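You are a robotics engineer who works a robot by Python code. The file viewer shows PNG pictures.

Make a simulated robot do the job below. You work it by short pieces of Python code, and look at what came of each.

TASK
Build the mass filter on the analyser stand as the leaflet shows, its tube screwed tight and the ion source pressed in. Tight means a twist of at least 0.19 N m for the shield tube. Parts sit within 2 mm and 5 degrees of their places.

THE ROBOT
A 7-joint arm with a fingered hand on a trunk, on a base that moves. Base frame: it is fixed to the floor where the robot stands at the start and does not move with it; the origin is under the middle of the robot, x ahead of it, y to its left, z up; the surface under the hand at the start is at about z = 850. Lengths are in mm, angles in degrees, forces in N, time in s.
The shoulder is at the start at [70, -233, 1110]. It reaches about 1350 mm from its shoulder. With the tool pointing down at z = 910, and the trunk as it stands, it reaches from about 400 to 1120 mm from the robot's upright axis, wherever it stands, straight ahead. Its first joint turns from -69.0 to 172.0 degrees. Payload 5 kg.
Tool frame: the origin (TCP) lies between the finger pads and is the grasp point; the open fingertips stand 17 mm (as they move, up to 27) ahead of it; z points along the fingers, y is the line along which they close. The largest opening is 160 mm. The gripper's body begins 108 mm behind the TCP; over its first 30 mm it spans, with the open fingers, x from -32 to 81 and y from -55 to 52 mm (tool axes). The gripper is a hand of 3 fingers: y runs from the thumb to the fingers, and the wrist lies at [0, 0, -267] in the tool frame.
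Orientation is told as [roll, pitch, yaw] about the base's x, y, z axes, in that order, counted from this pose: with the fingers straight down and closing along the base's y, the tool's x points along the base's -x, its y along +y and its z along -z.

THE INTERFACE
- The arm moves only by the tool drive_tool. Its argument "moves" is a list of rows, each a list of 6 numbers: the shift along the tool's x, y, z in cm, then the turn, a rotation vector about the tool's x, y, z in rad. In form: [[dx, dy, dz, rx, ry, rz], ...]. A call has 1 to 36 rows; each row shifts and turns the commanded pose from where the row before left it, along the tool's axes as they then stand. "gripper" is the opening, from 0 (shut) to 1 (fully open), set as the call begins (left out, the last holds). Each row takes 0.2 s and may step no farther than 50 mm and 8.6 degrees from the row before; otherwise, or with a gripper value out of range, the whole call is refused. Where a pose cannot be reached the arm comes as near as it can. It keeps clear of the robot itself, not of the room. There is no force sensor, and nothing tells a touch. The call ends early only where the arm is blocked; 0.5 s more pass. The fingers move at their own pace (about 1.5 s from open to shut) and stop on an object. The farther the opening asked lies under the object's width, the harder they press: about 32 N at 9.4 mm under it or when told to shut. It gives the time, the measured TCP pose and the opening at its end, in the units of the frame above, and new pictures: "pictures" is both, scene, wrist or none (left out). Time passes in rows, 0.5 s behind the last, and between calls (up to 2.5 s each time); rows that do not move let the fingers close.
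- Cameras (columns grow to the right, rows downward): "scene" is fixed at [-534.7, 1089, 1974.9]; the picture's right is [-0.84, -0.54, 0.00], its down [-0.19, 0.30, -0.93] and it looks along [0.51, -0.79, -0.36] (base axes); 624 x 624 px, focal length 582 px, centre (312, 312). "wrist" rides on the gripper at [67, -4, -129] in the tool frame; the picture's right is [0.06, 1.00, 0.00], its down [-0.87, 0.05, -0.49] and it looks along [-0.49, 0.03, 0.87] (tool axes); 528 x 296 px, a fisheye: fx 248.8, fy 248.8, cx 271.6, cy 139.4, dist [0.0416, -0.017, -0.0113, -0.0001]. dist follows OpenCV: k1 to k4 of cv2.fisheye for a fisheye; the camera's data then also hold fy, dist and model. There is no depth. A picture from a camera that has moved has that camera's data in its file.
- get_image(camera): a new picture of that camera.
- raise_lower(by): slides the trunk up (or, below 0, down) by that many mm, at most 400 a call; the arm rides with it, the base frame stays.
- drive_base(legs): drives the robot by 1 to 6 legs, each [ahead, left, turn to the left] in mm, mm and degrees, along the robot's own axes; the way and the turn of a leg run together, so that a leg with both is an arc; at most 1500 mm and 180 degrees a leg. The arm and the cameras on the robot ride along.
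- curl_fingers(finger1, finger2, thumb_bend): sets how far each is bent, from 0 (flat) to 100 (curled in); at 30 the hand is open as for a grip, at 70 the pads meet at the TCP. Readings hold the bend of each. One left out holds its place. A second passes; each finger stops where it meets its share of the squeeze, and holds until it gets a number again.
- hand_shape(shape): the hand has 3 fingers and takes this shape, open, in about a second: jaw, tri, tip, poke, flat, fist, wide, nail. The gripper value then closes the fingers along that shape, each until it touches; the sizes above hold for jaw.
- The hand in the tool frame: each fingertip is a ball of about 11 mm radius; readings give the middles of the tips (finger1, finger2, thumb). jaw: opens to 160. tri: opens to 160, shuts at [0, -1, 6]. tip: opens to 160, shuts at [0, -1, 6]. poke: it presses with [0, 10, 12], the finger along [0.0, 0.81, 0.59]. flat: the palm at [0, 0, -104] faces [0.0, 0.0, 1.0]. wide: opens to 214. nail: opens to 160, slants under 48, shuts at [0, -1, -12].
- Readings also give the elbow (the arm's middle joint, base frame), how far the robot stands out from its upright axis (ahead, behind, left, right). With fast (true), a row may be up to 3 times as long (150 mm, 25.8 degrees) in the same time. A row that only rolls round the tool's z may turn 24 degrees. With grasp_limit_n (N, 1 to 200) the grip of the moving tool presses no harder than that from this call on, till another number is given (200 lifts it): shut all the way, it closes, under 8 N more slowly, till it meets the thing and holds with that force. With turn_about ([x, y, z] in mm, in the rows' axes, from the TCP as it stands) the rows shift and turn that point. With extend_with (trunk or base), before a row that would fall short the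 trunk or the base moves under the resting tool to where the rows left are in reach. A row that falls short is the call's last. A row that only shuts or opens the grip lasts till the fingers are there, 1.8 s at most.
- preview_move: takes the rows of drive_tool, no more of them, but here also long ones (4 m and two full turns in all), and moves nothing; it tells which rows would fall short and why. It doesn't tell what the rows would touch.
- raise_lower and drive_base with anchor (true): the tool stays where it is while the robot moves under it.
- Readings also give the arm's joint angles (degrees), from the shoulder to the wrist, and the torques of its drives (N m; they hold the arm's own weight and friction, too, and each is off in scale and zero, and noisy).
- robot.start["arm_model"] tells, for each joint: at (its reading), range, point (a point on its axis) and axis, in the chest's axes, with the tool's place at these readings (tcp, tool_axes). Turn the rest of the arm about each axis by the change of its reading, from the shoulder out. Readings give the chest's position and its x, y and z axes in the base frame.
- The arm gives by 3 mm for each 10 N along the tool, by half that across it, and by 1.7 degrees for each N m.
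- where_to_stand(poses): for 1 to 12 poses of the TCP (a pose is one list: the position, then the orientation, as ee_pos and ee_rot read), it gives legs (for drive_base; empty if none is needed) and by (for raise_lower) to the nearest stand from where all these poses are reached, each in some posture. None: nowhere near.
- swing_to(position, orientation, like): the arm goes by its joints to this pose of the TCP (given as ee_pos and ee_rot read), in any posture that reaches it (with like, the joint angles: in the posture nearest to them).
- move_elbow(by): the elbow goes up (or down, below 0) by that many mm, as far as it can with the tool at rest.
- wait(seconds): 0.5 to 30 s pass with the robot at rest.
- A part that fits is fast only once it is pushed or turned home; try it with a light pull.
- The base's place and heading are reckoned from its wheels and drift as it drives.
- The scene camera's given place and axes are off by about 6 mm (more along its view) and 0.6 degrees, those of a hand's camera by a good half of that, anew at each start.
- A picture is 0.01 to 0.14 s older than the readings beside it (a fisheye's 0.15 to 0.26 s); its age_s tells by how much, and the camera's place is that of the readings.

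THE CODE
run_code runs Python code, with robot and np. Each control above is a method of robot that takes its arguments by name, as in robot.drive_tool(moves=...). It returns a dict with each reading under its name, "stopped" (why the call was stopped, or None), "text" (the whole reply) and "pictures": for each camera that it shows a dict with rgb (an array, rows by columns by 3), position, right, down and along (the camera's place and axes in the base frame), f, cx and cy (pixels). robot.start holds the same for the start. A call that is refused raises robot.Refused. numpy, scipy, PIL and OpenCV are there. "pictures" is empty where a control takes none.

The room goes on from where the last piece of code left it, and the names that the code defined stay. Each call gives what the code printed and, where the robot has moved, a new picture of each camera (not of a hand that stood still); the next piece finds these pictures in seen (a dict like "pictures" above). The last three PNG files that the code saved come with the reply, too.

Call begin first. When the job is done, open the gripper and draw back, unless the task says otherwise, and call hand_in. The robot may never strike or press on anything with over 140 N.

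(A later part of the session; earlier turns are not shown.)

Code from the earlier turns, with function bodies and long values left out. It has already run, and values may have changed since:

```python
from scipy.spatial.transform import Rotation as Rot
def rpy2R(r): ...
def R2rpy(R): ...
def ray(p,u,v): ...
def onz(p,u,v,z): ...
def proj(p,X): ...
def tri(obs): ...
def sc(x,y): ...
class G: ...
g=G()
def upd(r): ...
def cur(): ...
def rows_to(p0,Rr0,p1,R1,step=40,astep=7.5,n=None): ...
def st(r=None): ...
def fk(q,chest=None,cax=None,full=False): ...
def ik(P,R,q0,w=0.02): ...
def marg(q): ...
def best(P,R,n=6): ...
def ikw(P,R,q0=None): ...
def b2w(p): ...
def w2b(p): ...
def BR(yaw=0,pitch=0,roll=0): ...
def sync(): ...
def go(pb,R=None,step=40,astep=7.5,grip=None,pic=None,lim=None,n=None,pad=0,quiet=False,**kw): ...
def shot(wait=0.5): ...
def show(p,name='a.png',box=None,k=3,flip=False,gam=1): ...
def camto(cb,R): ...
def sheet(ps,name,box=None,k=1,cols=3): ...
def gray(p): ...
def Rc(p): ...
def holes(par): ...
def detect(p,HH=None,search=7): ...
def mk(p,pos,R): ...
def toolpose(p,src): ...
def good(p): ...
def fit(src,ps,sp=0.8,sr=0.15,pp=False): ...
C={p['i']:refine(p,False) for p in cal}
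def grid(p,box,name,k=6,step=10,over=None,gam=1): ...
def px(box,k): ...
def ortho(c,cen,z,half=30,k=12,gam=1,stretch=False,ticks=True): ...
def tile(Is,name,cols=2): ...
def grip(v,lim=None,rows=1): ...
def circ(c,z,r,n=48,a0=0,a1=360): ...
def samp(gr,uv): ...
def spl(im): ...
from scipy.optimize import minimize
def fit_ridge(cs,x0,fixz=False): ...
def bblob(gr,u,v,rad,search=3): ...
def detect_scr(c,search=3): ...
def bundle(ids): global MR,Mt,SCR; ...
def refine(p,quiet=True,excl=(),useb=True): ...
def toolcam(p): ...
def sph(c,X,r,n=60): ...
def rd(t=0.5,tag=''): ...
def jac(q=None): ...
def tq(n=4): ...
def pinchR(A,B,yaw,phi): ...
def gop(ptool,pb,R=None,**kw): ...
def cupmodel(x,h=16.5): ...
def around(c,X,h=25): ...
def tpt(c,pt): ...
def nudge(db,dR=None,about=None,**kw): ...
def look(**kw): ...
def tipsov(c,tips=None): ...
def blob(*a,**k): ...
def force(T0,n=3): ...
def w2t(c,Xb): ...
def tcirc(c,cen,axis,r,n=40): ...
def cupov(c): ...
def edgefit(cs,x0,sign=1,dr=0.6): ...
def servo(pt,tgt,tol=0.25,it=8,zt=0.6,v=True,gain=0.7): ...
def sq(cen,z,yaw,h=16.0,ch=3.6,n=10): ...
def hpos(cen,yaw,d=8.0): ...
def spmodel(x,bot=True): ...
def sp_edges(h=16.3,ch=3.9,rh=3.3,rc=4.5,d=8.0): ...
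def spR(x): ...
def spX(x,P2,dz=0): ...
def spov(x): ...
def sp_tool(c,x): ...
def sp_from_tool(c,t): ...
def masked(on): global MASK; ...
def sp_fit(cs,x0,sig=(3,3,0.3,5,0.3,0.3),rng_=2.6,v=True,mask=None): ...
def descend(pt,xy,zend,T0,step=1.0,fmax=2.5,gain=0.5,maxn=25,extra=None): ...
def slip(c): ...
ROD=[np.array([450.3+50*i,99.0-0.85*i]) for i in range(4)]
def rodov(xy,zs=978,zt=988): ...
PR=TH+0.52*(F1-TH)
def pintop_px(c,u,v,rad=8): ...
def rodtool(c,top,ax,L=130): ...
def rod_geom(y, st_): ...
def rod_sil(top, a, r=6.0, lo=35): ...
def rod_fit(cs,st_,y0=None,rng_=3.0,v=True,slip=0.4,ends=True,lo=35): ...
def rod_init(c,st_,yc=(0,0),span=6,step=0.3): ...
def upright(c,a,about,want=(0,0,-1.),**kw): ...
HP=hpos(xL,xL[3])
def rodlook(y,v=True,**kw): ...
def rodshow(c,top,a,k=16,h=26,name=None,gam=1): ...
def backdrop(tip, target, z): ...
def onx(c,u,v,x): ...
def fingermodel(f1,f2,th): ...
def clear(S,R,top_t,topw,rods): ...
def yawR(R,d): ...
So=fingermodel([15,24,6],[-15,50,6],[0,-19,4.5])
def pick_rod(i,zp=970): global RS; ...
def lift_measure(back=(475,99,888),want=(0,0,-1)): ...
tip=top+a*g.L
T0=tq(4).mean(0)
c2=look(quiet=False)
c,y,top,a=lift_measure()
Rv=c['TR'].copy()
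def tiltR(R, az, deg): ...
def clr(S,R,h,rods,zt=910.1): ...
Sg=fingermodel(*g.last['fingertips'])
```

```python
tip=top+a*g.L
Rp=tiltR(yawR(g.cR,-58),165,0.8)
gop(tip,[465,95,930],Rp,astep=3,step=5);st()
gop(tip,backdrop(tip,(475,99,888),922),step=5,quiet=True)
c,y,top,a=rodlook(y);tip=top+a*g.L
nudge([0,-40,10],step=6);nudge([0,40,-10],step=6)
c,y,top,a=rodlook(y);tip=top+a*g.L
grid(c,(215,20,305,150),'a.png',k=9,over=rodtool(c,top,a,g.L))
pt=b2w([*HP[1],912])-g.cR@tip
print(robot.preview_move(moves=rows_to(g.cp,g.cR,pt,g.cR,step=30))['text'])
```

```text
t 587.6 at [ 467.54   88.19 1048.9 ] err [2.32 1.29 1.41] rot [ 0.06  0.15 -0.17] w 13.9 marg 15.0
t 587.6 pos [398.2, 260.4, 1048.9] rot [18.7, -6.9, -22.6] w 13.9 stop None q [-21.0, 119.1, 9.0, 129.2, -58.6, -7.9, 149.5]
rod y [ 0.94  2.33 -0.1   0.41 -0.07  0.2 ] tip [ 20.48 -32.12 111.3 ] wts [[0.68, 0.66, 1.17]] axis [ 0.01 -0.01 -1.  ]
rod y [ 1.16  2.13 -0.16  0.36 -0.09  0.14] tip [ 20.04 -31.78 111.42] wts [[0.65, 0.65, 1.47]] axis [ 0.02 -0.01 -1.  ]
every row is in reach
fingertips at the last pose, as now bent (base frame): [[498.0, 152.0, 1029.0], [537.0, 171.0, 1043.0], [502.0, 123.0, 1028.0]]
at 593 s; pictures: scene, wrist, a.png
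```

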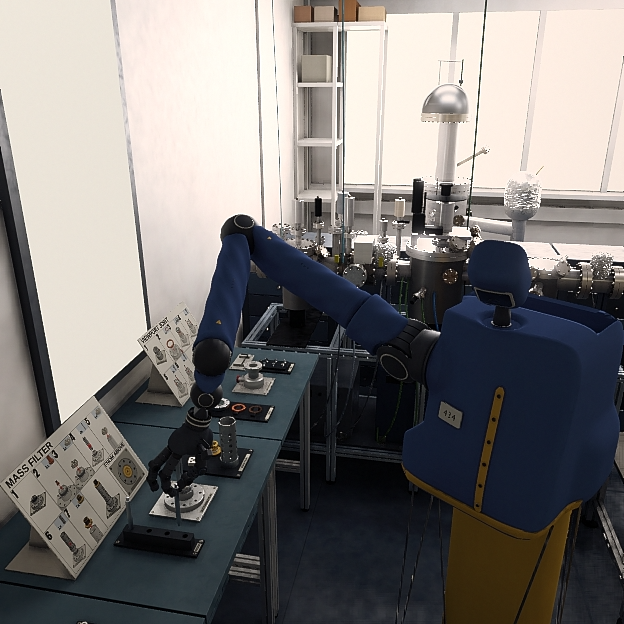

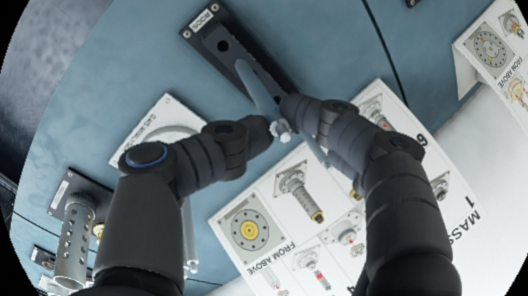

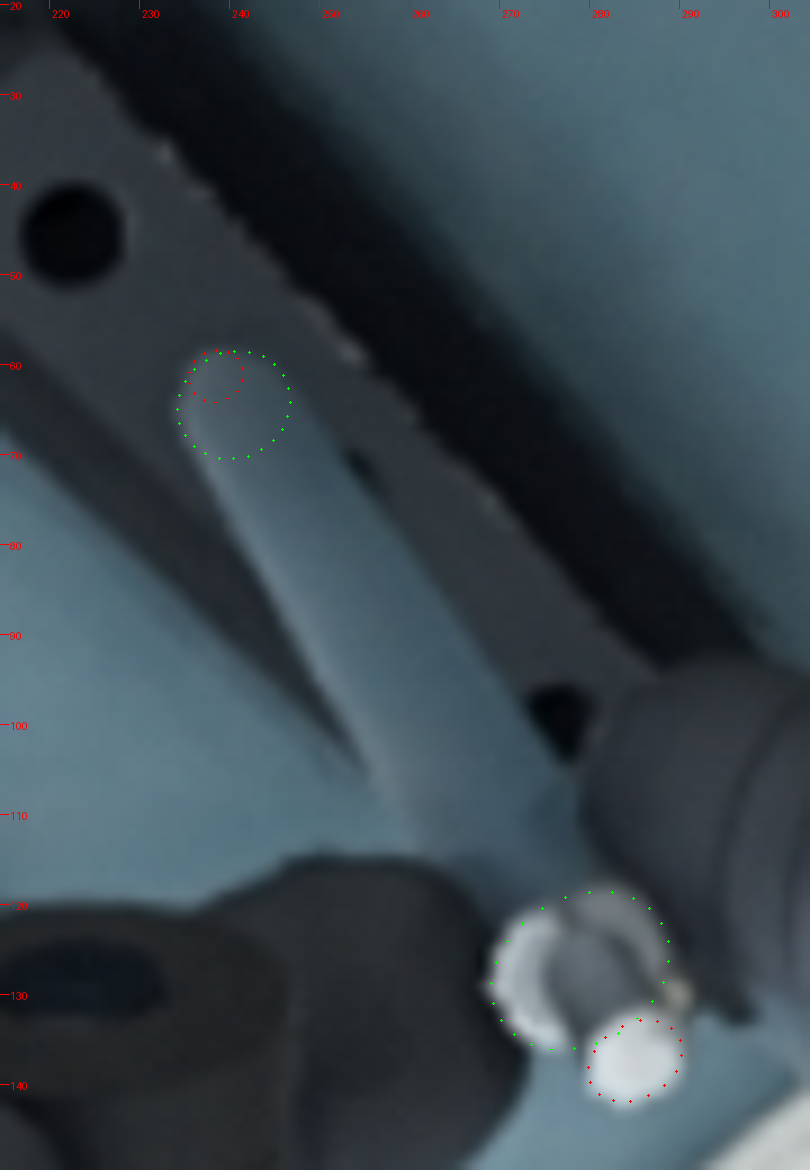

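```python
tip=np.array([20.25,-31.95,111.45]);a=(tip-top)/np.linalg.norm(tip-top)
nudge([0,0,36],step=6)
gop(tip,[490,-55,958],step=7)
c=look(quiet=False);e=np.r_[HP[1]+[-3,0.5],950]-tpt(c,tip);nudge(e,step=4)
c=servo(tip,[HP[1][0]-1,HP[1][1],932],tol=0.8,zt=1,it=3)
c=servo(tip,[*HP[1],922.5],tol=0.25,zt=0.8);T0=tq(4).mean(0)
print(w2b(c['TR']@a),clr(Sg,c['TR'],1,[0,3]))
tile([rodshow(c,top,a,k=14),grid(c,(200,20,340,180),None,k=5,over=rodtool(c,top,a,g.L)+rodov(HP[0],1030.6,1040.6)+rodov(HP[3],1030.6,1040.6))],'b.png',2)
c=descend(tip,HP[1],915.5,T0,step=1.0,fmax=2.2)
if tpt(c,tip)[2]<916: c=descend(tip,HP[1],909.5,T0,step=1.2,fmax=1.6)
tile([rodshow(c,top,a,k=14),grid(c,(200,20,340,180),None,k=5,over=rodtool(c,top,a,g.L)+rodov(HP[0],1030.6,1040.6)+rodov(HP[3],1030.6,1040.6))],'a.png',2)
```

```text
t 599.7 at [ 492.92  -63.25 1077.3 ] err [ 2.71 -0.12  1.89] rot [ 0.06  0.01 -0.06] w 13.9 marg 12.0
shot 245 holes [0, 1, 2, 3, 4, 5, 6] scr [2, 3, 6] rms 0.122 tool [ 491.87  -64.88 1076.48] vs cmd [ 1.66 -1.76  1.07] rot vs cmd [-0.01  0.03 -0.07]
  err [  2.61  -0.4  -18.48] [0, 1, 2, 3, 4, 5]
  err [-0.44 -0.23  0.17] [0, 1, 2, 3, 4, 5]
  err [ 0.55 -0.19 -9.25] [0, 1, 2, 3, 4, 5, 6]
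  err [ 0.37  0.34 -0.77] [0, 1, 2, 3, 4, 5, 6]
  err [ 0.23 -0.14  0.61] [0, 1, 2, 3, 4, 5, 6]
  err [-0.44  0.   -0.68] [0, 1, 2, 3, 4, 5, 6]
  err [-0.14  0.4   0.61] [0, 1, 2, 3, 4, 5, 6]
  err [-0.2   0.46  0.68] [0, 1, 2, 3, 4, 5, 6]
  err [ 0.42 -0.19 -0.41] [0, 1, 2, 3, 4, 5, 6]
  err [ 0.37 -0.25 -0.25] [0, 1, 2, 3, 4, 5, 6]
[ 0.02 -0.01 -1.  ] 4.0
[515.05 -64.53 921.76] F [-0.16  0.21  0.58] [0, 1, 2, 3, 4, 5, 6] 
[515.1  -64.12 920.75] F [0.1  0.07 0.45] [0, 1, 2, 3, 4, 5, 6] 
[514.79 -64.39 919.71] F [-0.31 -0.01 -0.03] [0, 1, 2, 3, 4, 5, 6] 
[514.44 -64.79 918.59] F [-0.09  0.38 -0.41] [0, 1, 2, 3, 4, 5, 6] 
[514.68 -64.22 917.32] F [-0.01  0.46 -0.03] [0, 1, 2, 3, 4, 5, 6] 
[514.67 -63.91 916.59] F [0.02 0.2  0.13] [0, 1, 2, 3, 4, 5, 6] 
[515.01 -64.39 915.09] F [-0.81 -0.33  0.72] [1, 2, 3, 4, 5] 
[514.69 -64.83 914.27] F [-0.18  0.06  0.45] [0, 1, 2, 3, 4, 5, 6] 
[514.78 -64.45 912.82] F [-1.25 -0.24  1.  ] [0, 1, 2, 3, 4, 5, 6] 
[514.38 -64.79 911.97] F [-1.33 -0.35  0.99] [1, 2, 3, 4, 5, 6] 
[514.66 -64.45 910.68] F [-1.65 -0.55  1.2 ] [0, 1, 2, 3, 4, 5, 6] 
[514.57 -63.95 909.96] F [-1.41 -0.77 -0.98] [0, 1, 2, 3, 4, 5, 6] 
[515.29 -64.11 909.21] F [-1.33 -0.37 -2.99] [0, 1, 2, 3, 4, 5, 6]
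at 634 s; pictures: scene, wrist, b.png, a.png
```

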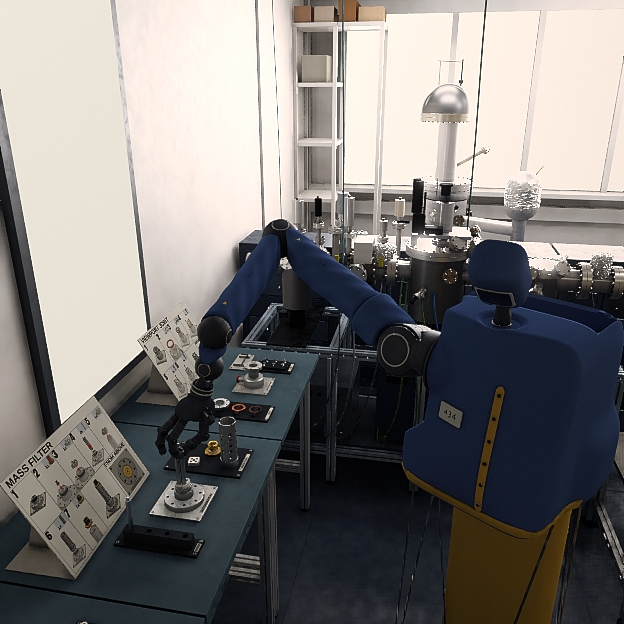

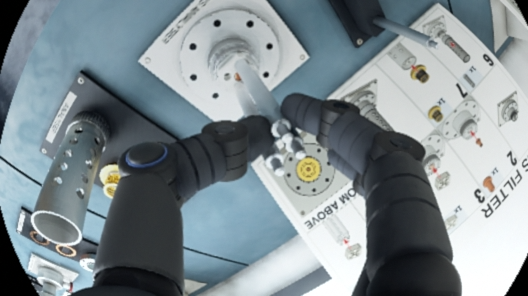

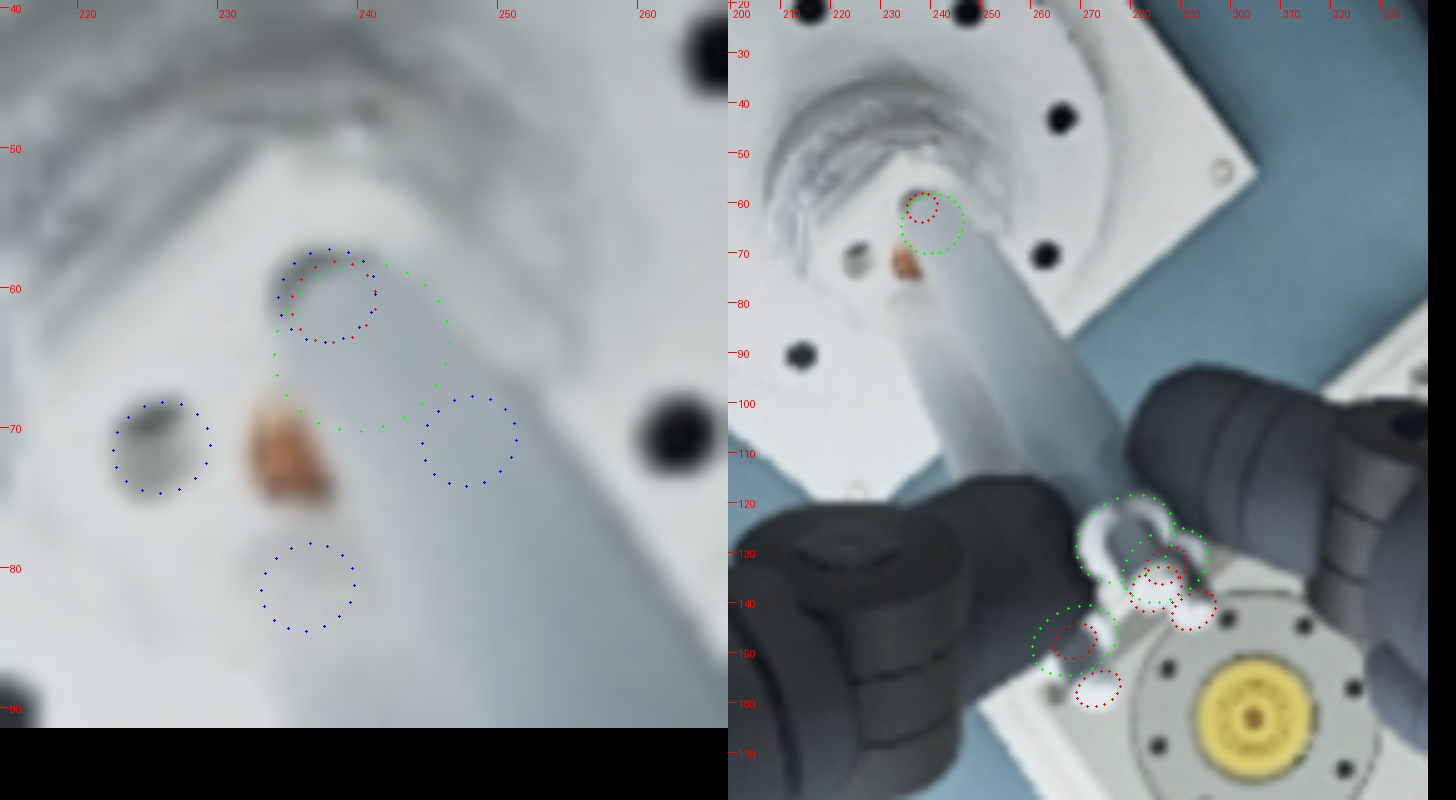

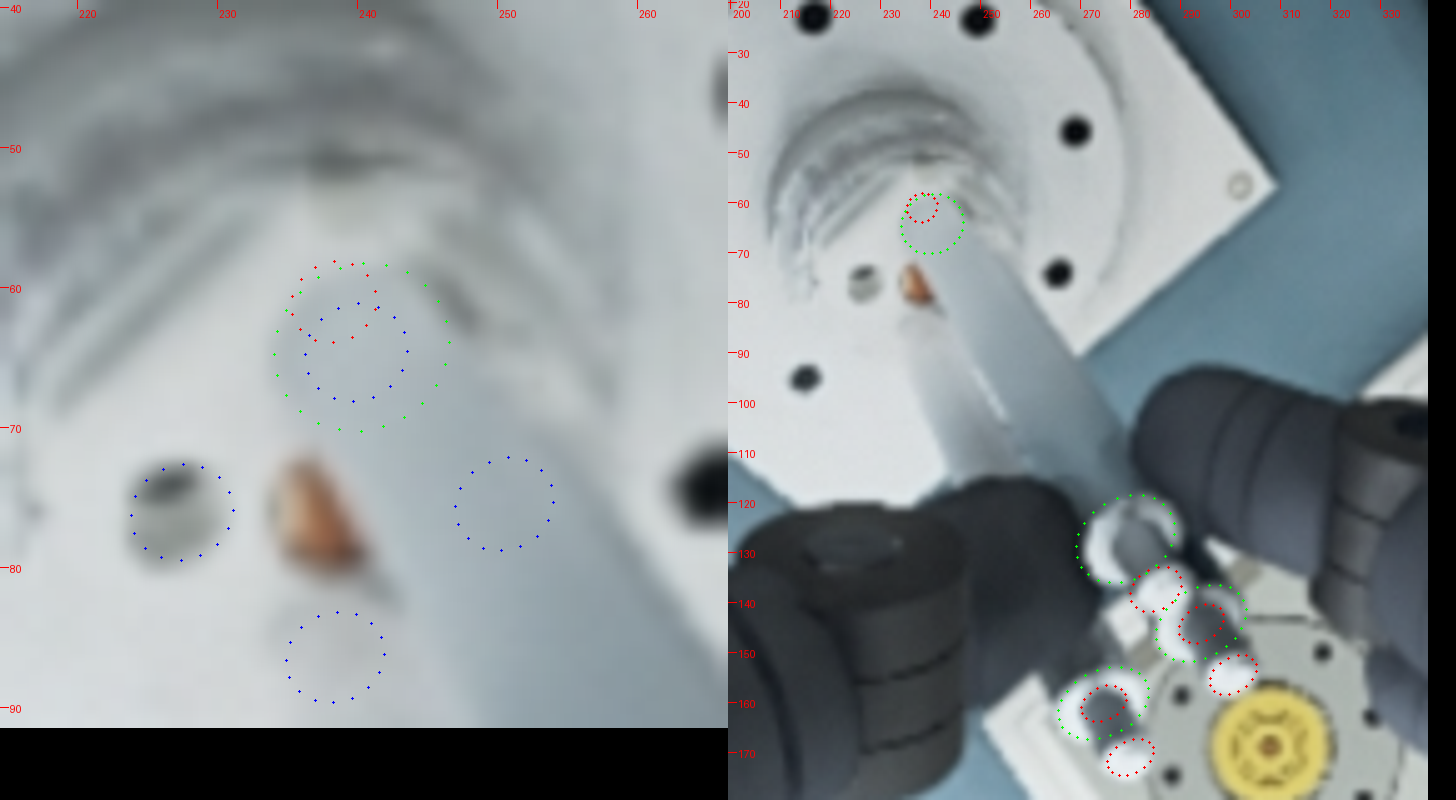

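```python
nudge([0,0,0.9]);r=upd(robot.curl_fingers(finger1=63,thumb_bend=64));rd(0.5)
nudge([0,0,45],step=6);c2=look(quiet=False)
grid(c2,(205,0,315,140),'b.png',k=7,over=sum([rodov(HP[i],1030.6,1040.6) for i in (0,1,3)],[]))
nudge([0,0,20])
c=pick_rod(3,971)
```

```text
w 36.4 tips [[14.9, 25.3, 5.9], [-15.2, 49.7, 6.2], [0.4, -23.7, 4.7]] bend [63.0, 50.0, 64.0]
shot 271 holes [0, 1, 2, 3, 4, 5, 6] scr [2, 3, 6] rms 0.096 tool [ 515.45  -72.56 1070.71] vs cmd [ 1.6  -1.5   0.36] rot vs cmd [ 0.04  0.05 -0.03]
t 641.2 at [ 600.77   68.3  1087.3 ] err [ 3.33 -2.39  1.15] rot [-0.09  0.04 -0.2 ] w 36.5 marg 30.0
grip 0.125 w 28.3 tips [[15.2, 20.9, 5.8], [-15.7, 37.5, 6.8], [0.1, -22.2, 5.2]] bend [65.0, 57.0, 65.0] None
 w 19.9 tips [[14.9, 19.4, 6.3], [-15.0, 21.3, 6.9], [0.2, -21.3, 5.1]] bend [65.0, 65.0, 65.0]
 w 29.7 tips [[14.9, 19.4, 6.3], [-14.8, 44.7, 6.4], [-0.9, -21.8, 5.3]] bend [65.0, 53.0, 65.0]
t 646.3 at [ 610.34   96.91 1021.4 ] err [ 2.9  -0.23  0.25] rot [-0.09  0.04 -0.2 ] w 29.7 marg 34.0
shot 272 holes [] scr [] rms None tool [ 609.66   97.7  1020.94] vs cmd [ 2.22  0.56 -0.21] rot vs cmd [-0.04  0.04 -0.07]
rod at [600.12  96.41 988.  ] [600.3   96.45]
  err [ -2.17  -0.47 -24.69] []
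  err [-0.44  0.5  -0.1 ] []
rod at [601.95  96.53 988.  ] [600.3   96.45]
  err [  1.31   0.55 -19.13] []
  err [-0.06  0.79 -0.61] []
  err [-0.03  0.91 -0.6 ] []
  err [-0.13 -0.25  0.09] []
 w 14.2 tips [[15.1, 15.7, 5.7], [-15.1, 50.9, 5.9], [0.2, -7.8, 0.8]] bend [68.0, 50.0, 69.0]
pushed [-0.68  3.96]
now [-0.39  0.33] (np.float64(282.49644292207364), np.float64(137.41808839997364))
{'top': array([  5.32,   7.65, -10.1 ]), 'ax': array([ 0.13, -0.28,  0.95]), 'd': np.float64(14.040362102016939)}
at 657 s; pictures: scene, wrist, b.png, a.png
```

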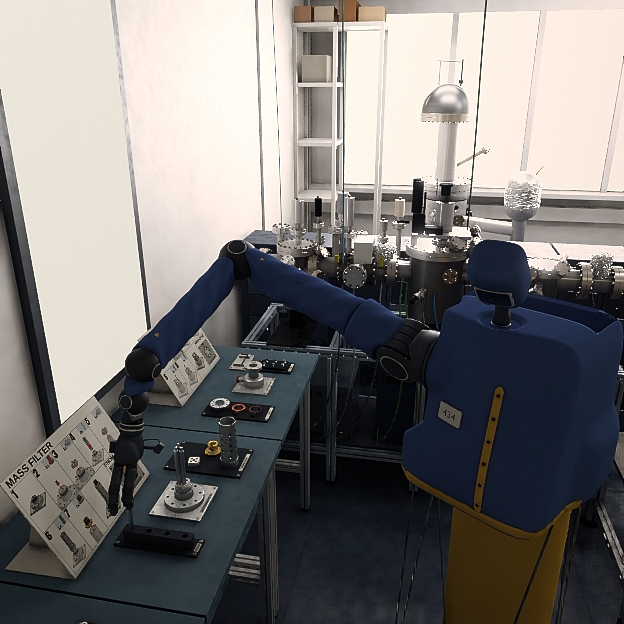

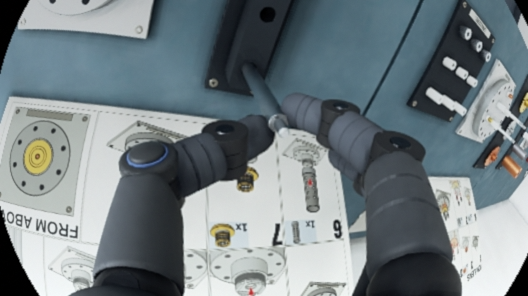

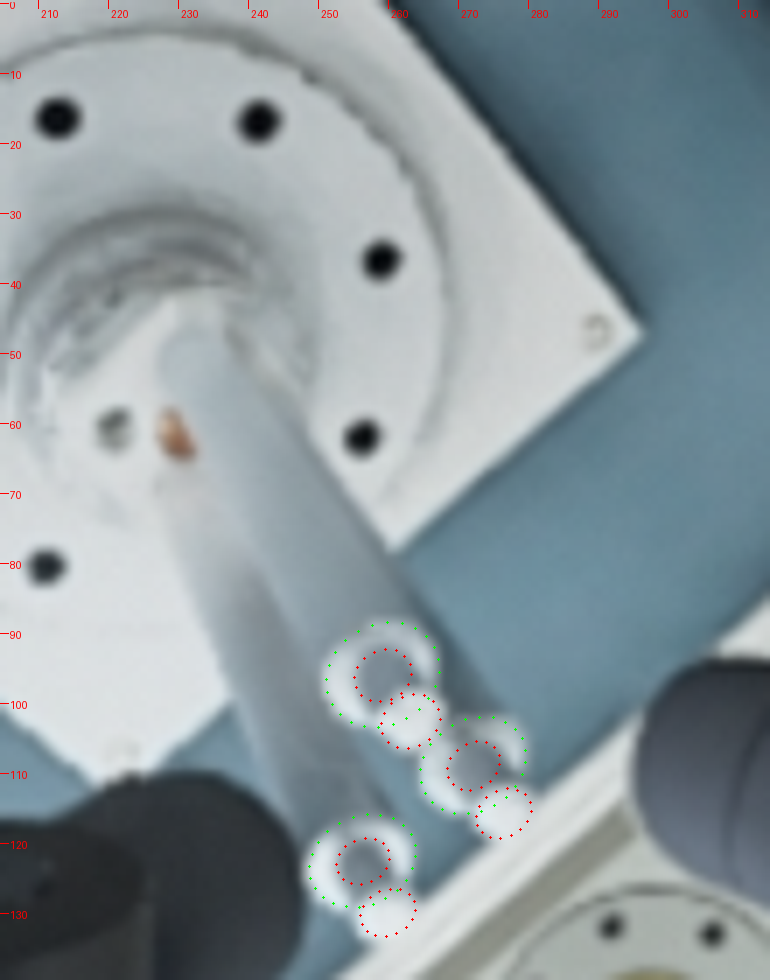

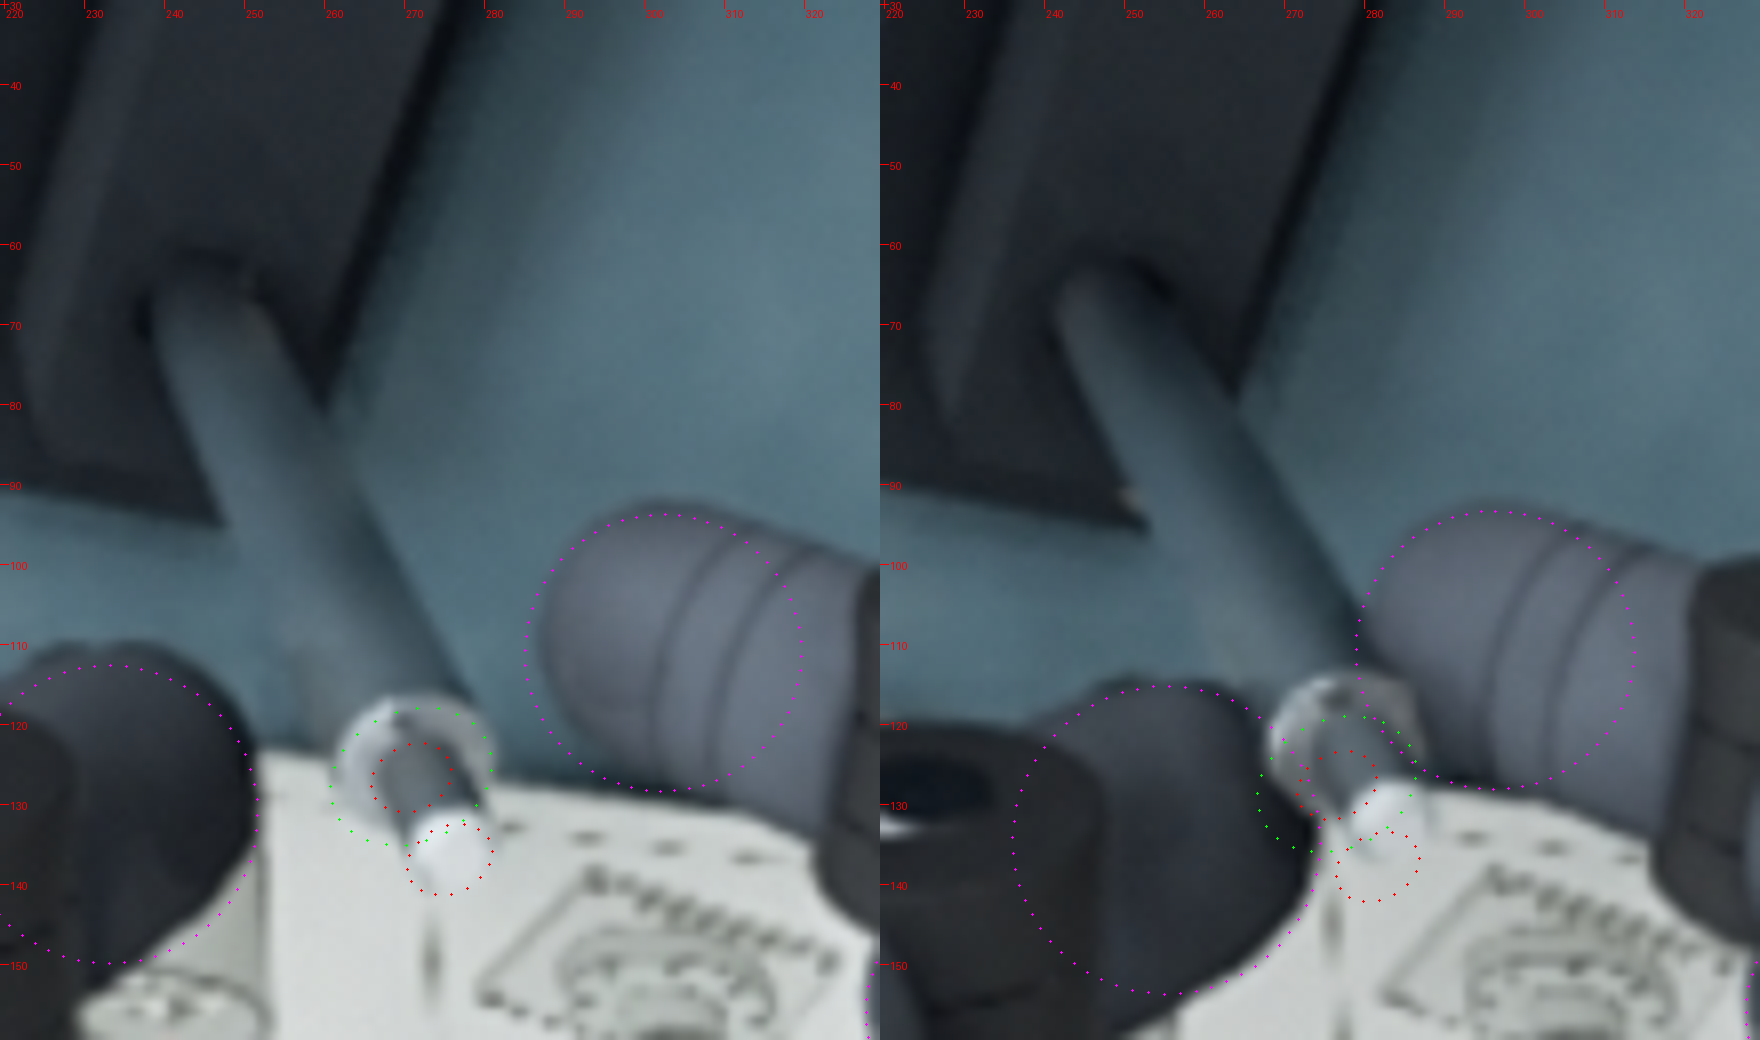

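```python
r=upd(robot.curl_fingers(finger1=64,thumb_bend=64));rd(1)
def shoulder_px(c,u,v):
    # fit the upper arc of the bright shoulder ring
    G_=spl(gray(c));ang=np.radians(np.linspace(150,385,48));best=None
    def f(x):
        e=np.stack([10.1*np.cos(ang),8.5*np.sin(ang)],1);Rz=np.array([[np.cos(-.3),-np.sin(-.3)],[np.sin(-.3),np.cos(-.3)]]);e=e@Rz.T;n_=e/np.linalg.norm(e,axis=1)[:,None]
        return -np.minimum(samp(G_,x+e-0.9*n_)-samp(G_,x+e+0.9*n_),40).mean()
    cand=[(f(np.array([u+i,v+j])),u+i,v+j) for i in np.arange(-8,8.1,1) for j in np.arange(-6,6.1,1)];x0=np.array(min(cand)[1:])
    return minimize(f,x0,method='Nelder-Mead',options=dict(initial_simplex=np.vstack([x0,x0+np.eye(2)*.5]))).x
prev=[cc for cc in C.values() if cc.get('i',0) in range(194,240) and abs(tpt(cc,PR)[2]-970)<1 and abs(cc['tips'][2][1])>20]
for cc in prev: print(cc['i'],shoulder_px(cc,271,128),tpt(cc,PR))
nudge([0,0,-1])
c=look(quiet=False);print(shoulder_px(c,268,126),tpt(c,PR))
grid(c,(220,70,330,160),'a.png',k=8,over=rodov(ROD[3])+tipsov(c))
```

```text
w 33.9 tips [[15.4, 23.1, 6.4], [-15.1, 50.9, 5.9], [-1.1, -23.8, 4.6]] bend [64.0, 50.0, 64.0]
198 [272.7  128.92] [499.82  97.39 970.25]
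199 [272.3  128.54] [499.99  97.52 970.19]
200 [272.34 127.92] [500.75  98.16 969.4 ]
236 [272.11 127.09] [550.94  96.99 969.88]
shot 281 holes [] scr [6] rms 0.113 tool [609.13  93.87 976.3 ] vs cmd [ 2.03 -1.11  0.82] rot vs cmd [-0.07  0.14 -0.16]
[257.18 132.06] [601.98  93.19 970.17]
at 661 s; pictures: scene, wrist, a.png
```

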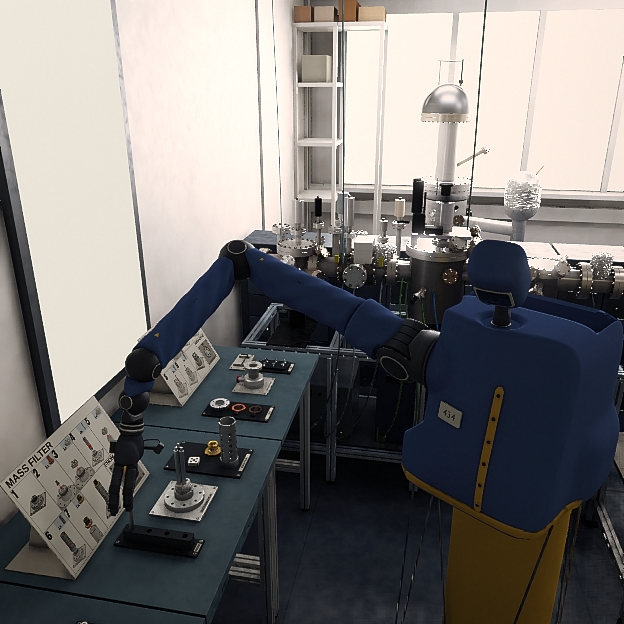

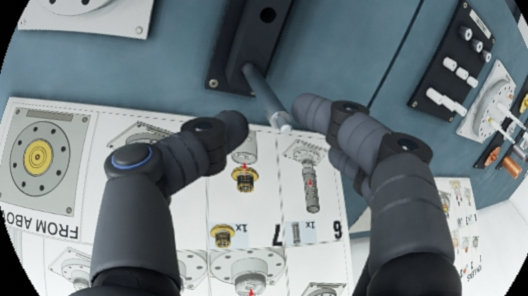

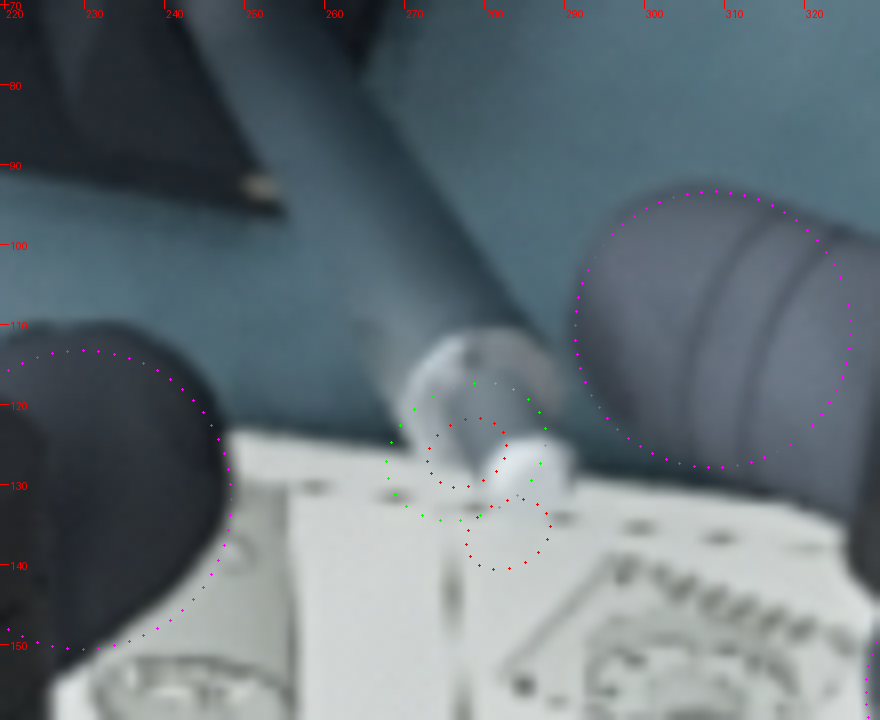

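```python
def shoulder_px(c,u,v,R_=2):
    G_=spl(gray(c));ang=np.radians(np.linspace(185,365,40))
    e=np.stack([10.1*np.cos(ang),8.5*np.sin(ang)],1);Rz=np.array([[np.cos(-.3),-np.sin(-.3)],[np.sin(-.3),np.cos(-.3)]]);e=e@Rz.T;n_=e/np.linalg.norm(e,axis=1)[:,None]
    f=lambda x:-np.minimum(samp(G_,x+e-0.9*n_)-samp(G_,x+e+0.9*n_),40).mean()
    cand=[(f(np.array([u+i,v+j])),u+i,v+j) for i in np.arange(-R_,R_+.1,.5) for j in np.arange(-R_,R_+.1,.5)];x0=np.array(min(cand)[1:])
    return minimize(f,x0,method='Nelder-Mead',options=dict(initial_simplex=np.vstack([x0,x0+np.eye(2)*.5]))).x
for cc in prev: print(cc['i'],shoulder_px(cc,272,128))
uv=shoulder_px(c,279.7,119.2);print(uv)
GOAL=np.array([272.3,128.2])
for k in range(6):
    e=w2b(onz(c,*uv,978)-onz(c,*GOAL,978));print(uv,e)
    if np.abs(uv-GOAL).max()<0.6: break
    nudge([e[0],e[1],0] if k==0 else [e[0]*.7,e[1]*.7,0],step=3);c=look();uv=shoulder_px(c,*GOAL,3)
print(tpt(c,PR));cpre=c
grid(c,(220,70,330,160),'a.png',k=8,over=rodov(w2b(onz(c,*uv,978)))+tipsov(c))
```

```text
198 [272.76 128.89]
199 [272.38 128.51]
200 [272.61 127.94]
236 [272.2  126.99]
[279.44 119.23]
[279.44 119.23] [-6.55  2.16  0.  ]
[273.69 127.52] [-0.58  0.67  0.  ]
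[271.88 127.87] [-0.18 -0.33  0.  ]
[595.26  95.76 969.92]
at 663 s; pictures: scene, wrist, a.png
```

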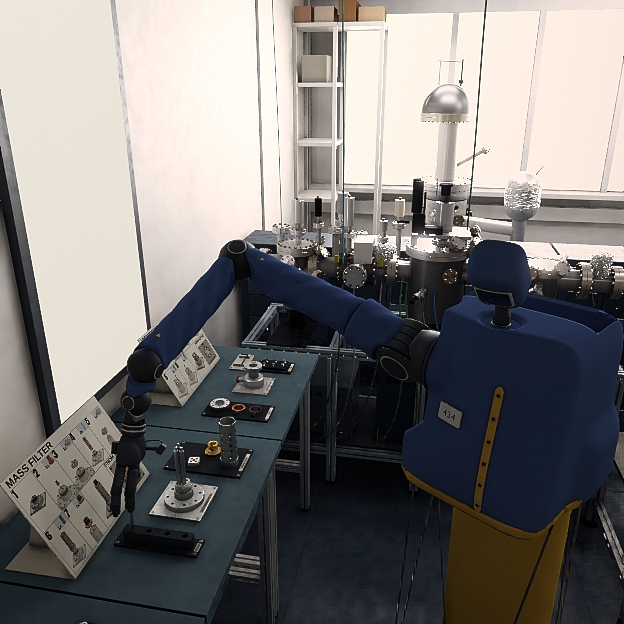

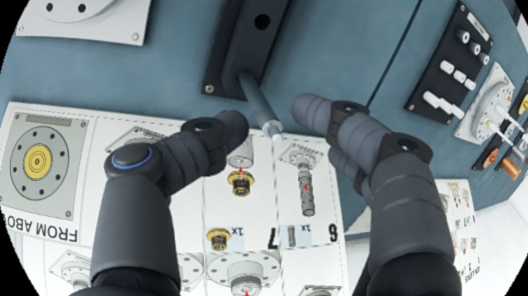

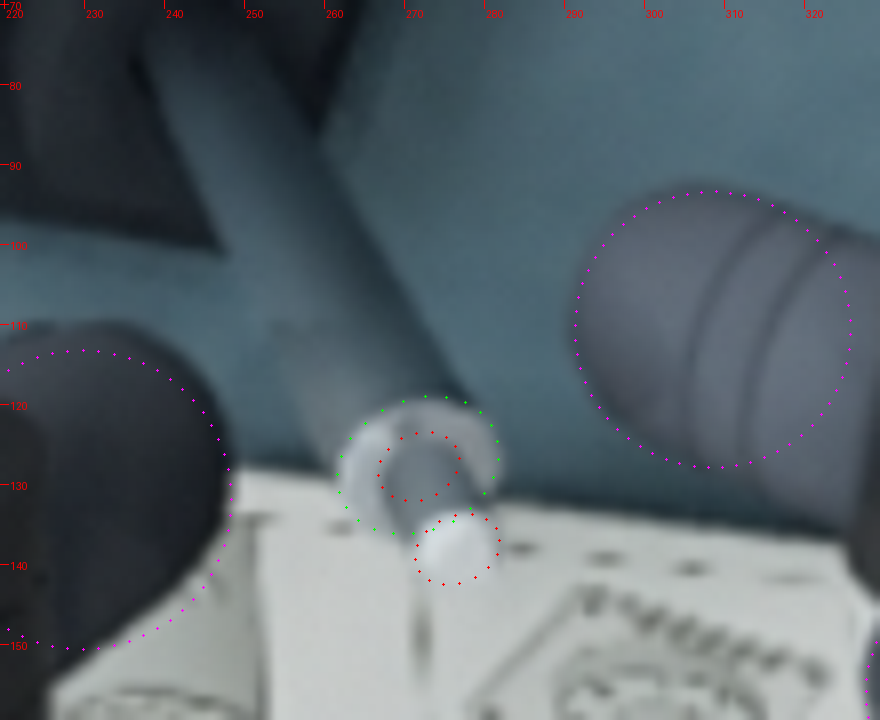

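```python
r=upd(robot.curl_fingers(finger1=80,thumb_bend=80));rd(0.5)
c=look();uv=shoulder_px(c,278,127.5,4);X=w2b(onz(c,*uv,978));print(uv,X)
xy=np.array([600.3,96.4]);e=xy-X[:2];nudge([e[0]*.93,e[1]*.93,0],step=1.5)
c=look(quiet=False);uv=shoulder_px(c,*uv,3);X=w2b(onz(c,*uv,978));print(uv,X)
for i in (201,202,237,238): print(i,shoulder_px(C[i],278,127.5,3))
tile([grid(cc,(240,90,320,160),None,k=10,over=tipsov(cc,cc['tips'])) for cc in (c,C[238])],'a.png',2)
```

```text
w 13.9 tips [[14.8, 14.2, 2.7], [-15.1, 50.9, 5.9], [0.5, -10.4, 0.5]] bend [69.0, 50.0, 68.0]
[278.84 130.78] [596.17 100.21 978.  ]
shot 285 holes [] scr [] rms None tool [605.46  92.07 975.82] vs cmd [ 1.47 -2.    0.34] rot vs cmd [-0.07  0.13 -0.13]
[278.76 130.34] [599.06  95.94 978.  ]
201 [277.54 126.79]
202 [277.46 126.71]
237 [278.21 126.58]
238 [278.04 126.53]
at 667 s; pictures: scene, wrist, a.png
```

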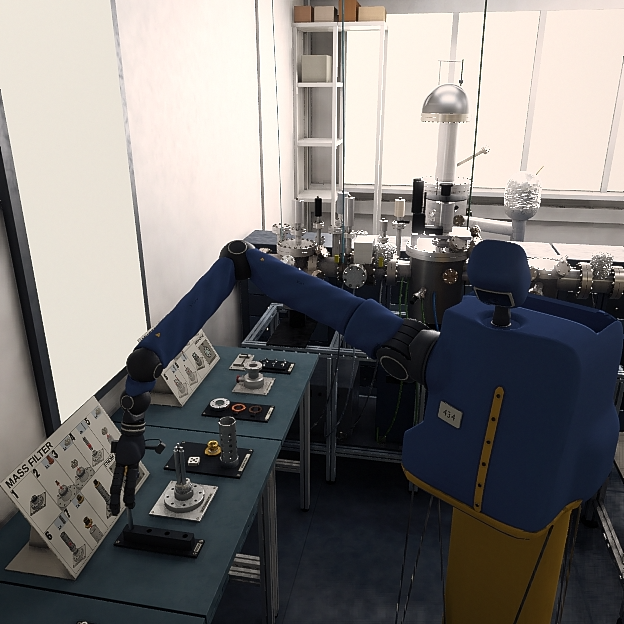

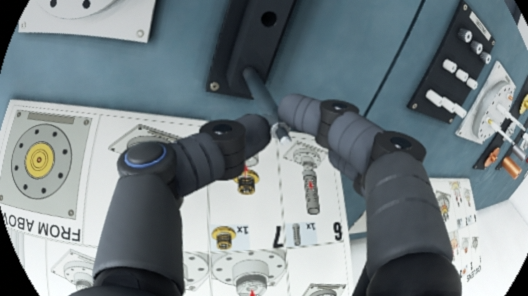

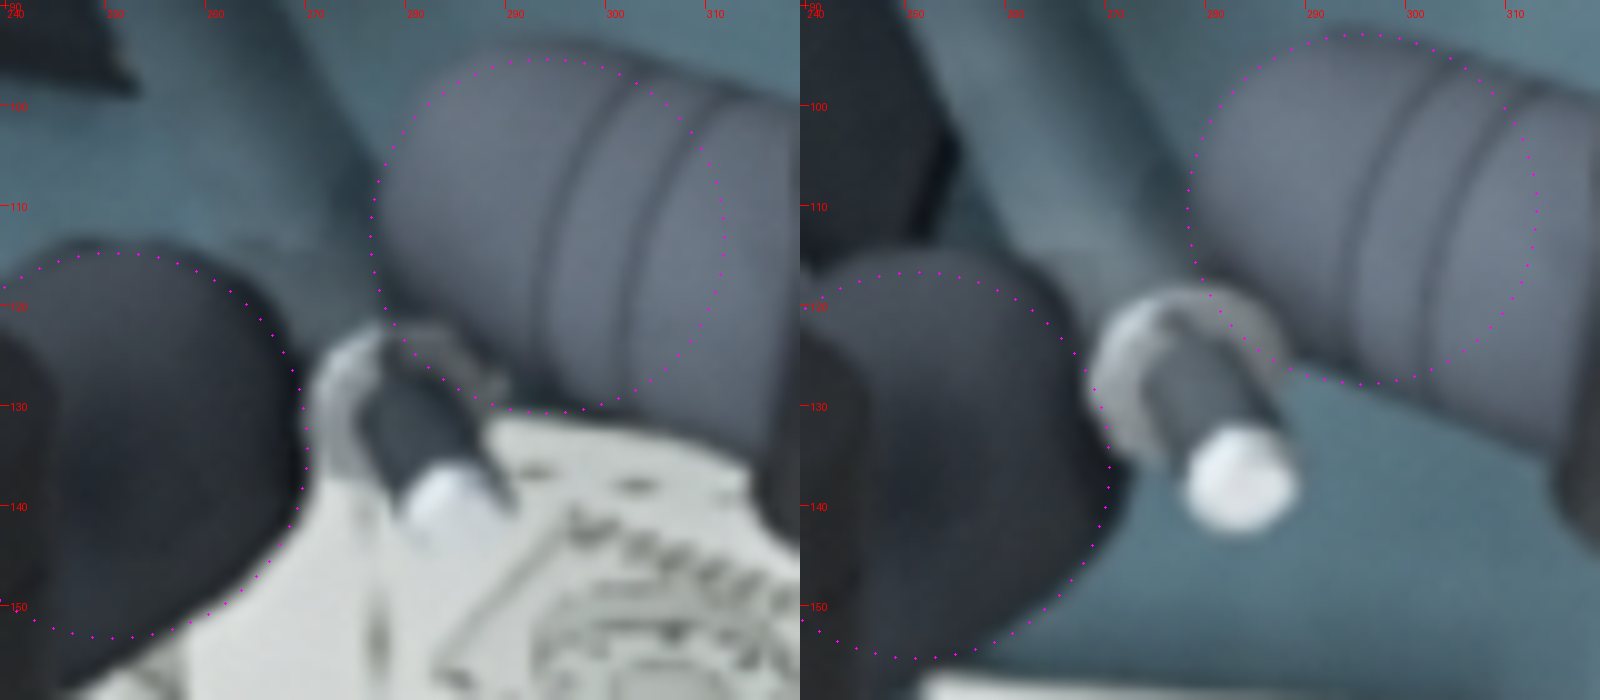

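```python
nudge([1.2,0.4,0]);c=look();uv=shoulder_px(c,*uv,3);print(w2b(onz(c,*uv,978)))
r=upd(robot.curl_fingers(finger1=64,thumb_bend=64));rd(1.5)
c=look(quiet=False);uv=shoulder_px(c,*uv,5);X=w2b(onz(c,*uv,978));print(uv,X)
for k in range(6):
    e=w2b(onz(c,*uv,978)-onz(c,*GOAL,978));print(uv,e)
    if np.abs(uv-GOAL).max()<0.55: break
    nudge([e[0],e[1],0] if k==0 else [e[0]*.7,e[1]*.7,0],step=3);c=look();uv=shoulder_px(c,*GOAL,3)
print(tpt(c,PR));cpre=c
grid(c,(220,70,330,160),'a.png',k=8,over=rodov(w2b(onz(c,*uv,978)))+tipsov(c))
```

```text
[599.66  96.1  978.  ]
 w 34.6 tips [[15.3, 22.8, 6.2], [-15.1, 50.9, 5.9], [0.5, -23.6, 5.5]] bend [64.0, 50.0, 64.0]
shot 287 holes [] scr [] rms None tool [606.09  92.31 976.05] vs cmd [ 0.9  -2.16  0.57] rot vs cmd [-0.1   0.1  -0.13]
[278.57 130.16] [599.73  96.14 978.  ]
[278.57 130.16] [0.76 4.29 0.  ]
[270.79 128.76] [ 0.5  -0.77  0.  ]
[272.45 128.35] [0.09 0.12 0.  ]
[600.93  96.22 969.97]
at 673 s; pictures: scene, wrist, a.png
```

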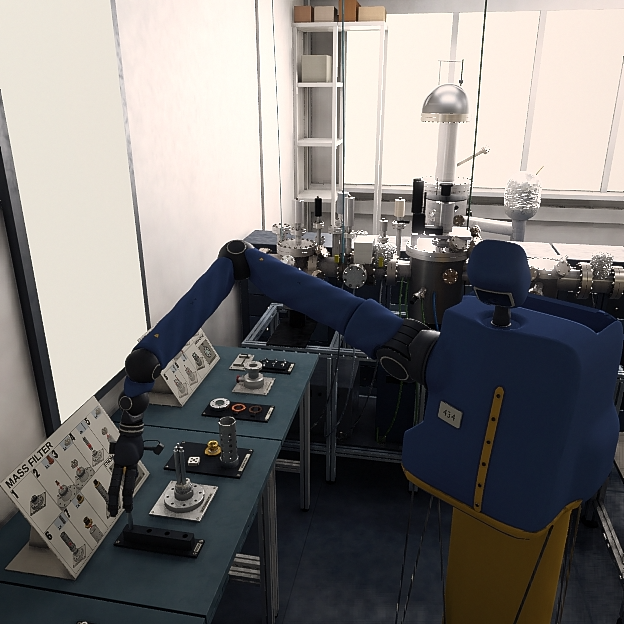

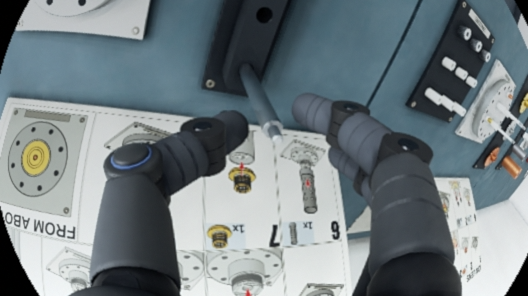

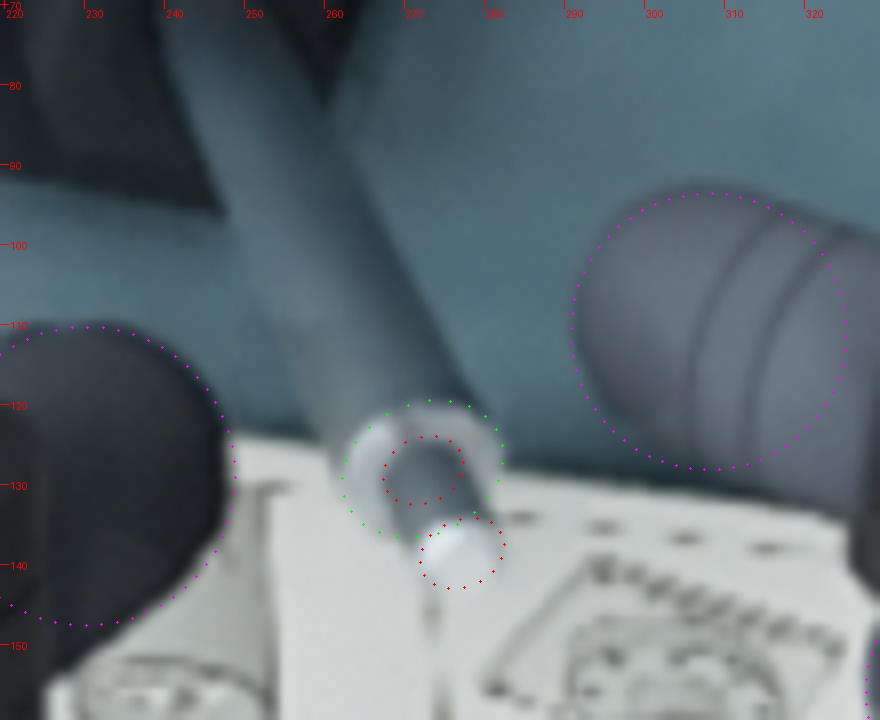

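```python
xy=w2b(onz(c,*uv,978))[:2];zc=tpt(c,PR)[2]
r=upd(robot.curl_fingers(finger1=80,thumb_bend=80));rd(0.5)
c=look();uv=shoulder_px(c,278,127.5,4);X=w2b(onz(c,*uv,978));print(uv,X)
e=xy-X[:2];nudge([e[0]*.93,e[1]*.93,0],step=1.5)
c=look(quiet=False);uv=shoulder_px(c,*uv,3);X=w2b(onz(c,*uv,978));print(uv,X,xy)
ax=c['TR'].T@b2w([0,0,-1.]);top=w2t(c,X)-10*ax;tips=np.array(g.last['fingertips']);RS=dict(top=top,ax=ax,d=((tips[0]+tips[2])/2-top)@ax);print(RS)
tile([grid(cc,(240,90,320,160),None,k=10,over=tipsov(cc,cc['tips'])+rodtool(cc,top,ax)) for cc in (c,C[238])],'a.png',2)
```

```text
w 14.6 tips [[14.8, 16.0, 3.5], [-15.1, 50.9, 5.9], [-0.1, -8.6, 1.0]] bend [68.0, 50.0, 68.0]
[278.64 126.74] [599.33  99.84 978.  ]
shot 291 holes [] scr [] rms None tool [608.7   94.89 976.13] vs cmd [ 0.77 -0.3   0.65] rot vs cmd [-0.09  0.18 -0.16]
[278.51 126.51] [599.93  97.84 978.  ] [601.08  96.59]
{'top': array([  6.27,   8.2 , -10.95]), 'ax': array([ 0.13, -0.27,  0.95]), 'd': np.float64(13.95355430469102)}
at 677 s; pictures: scene, wrist, a.png
```

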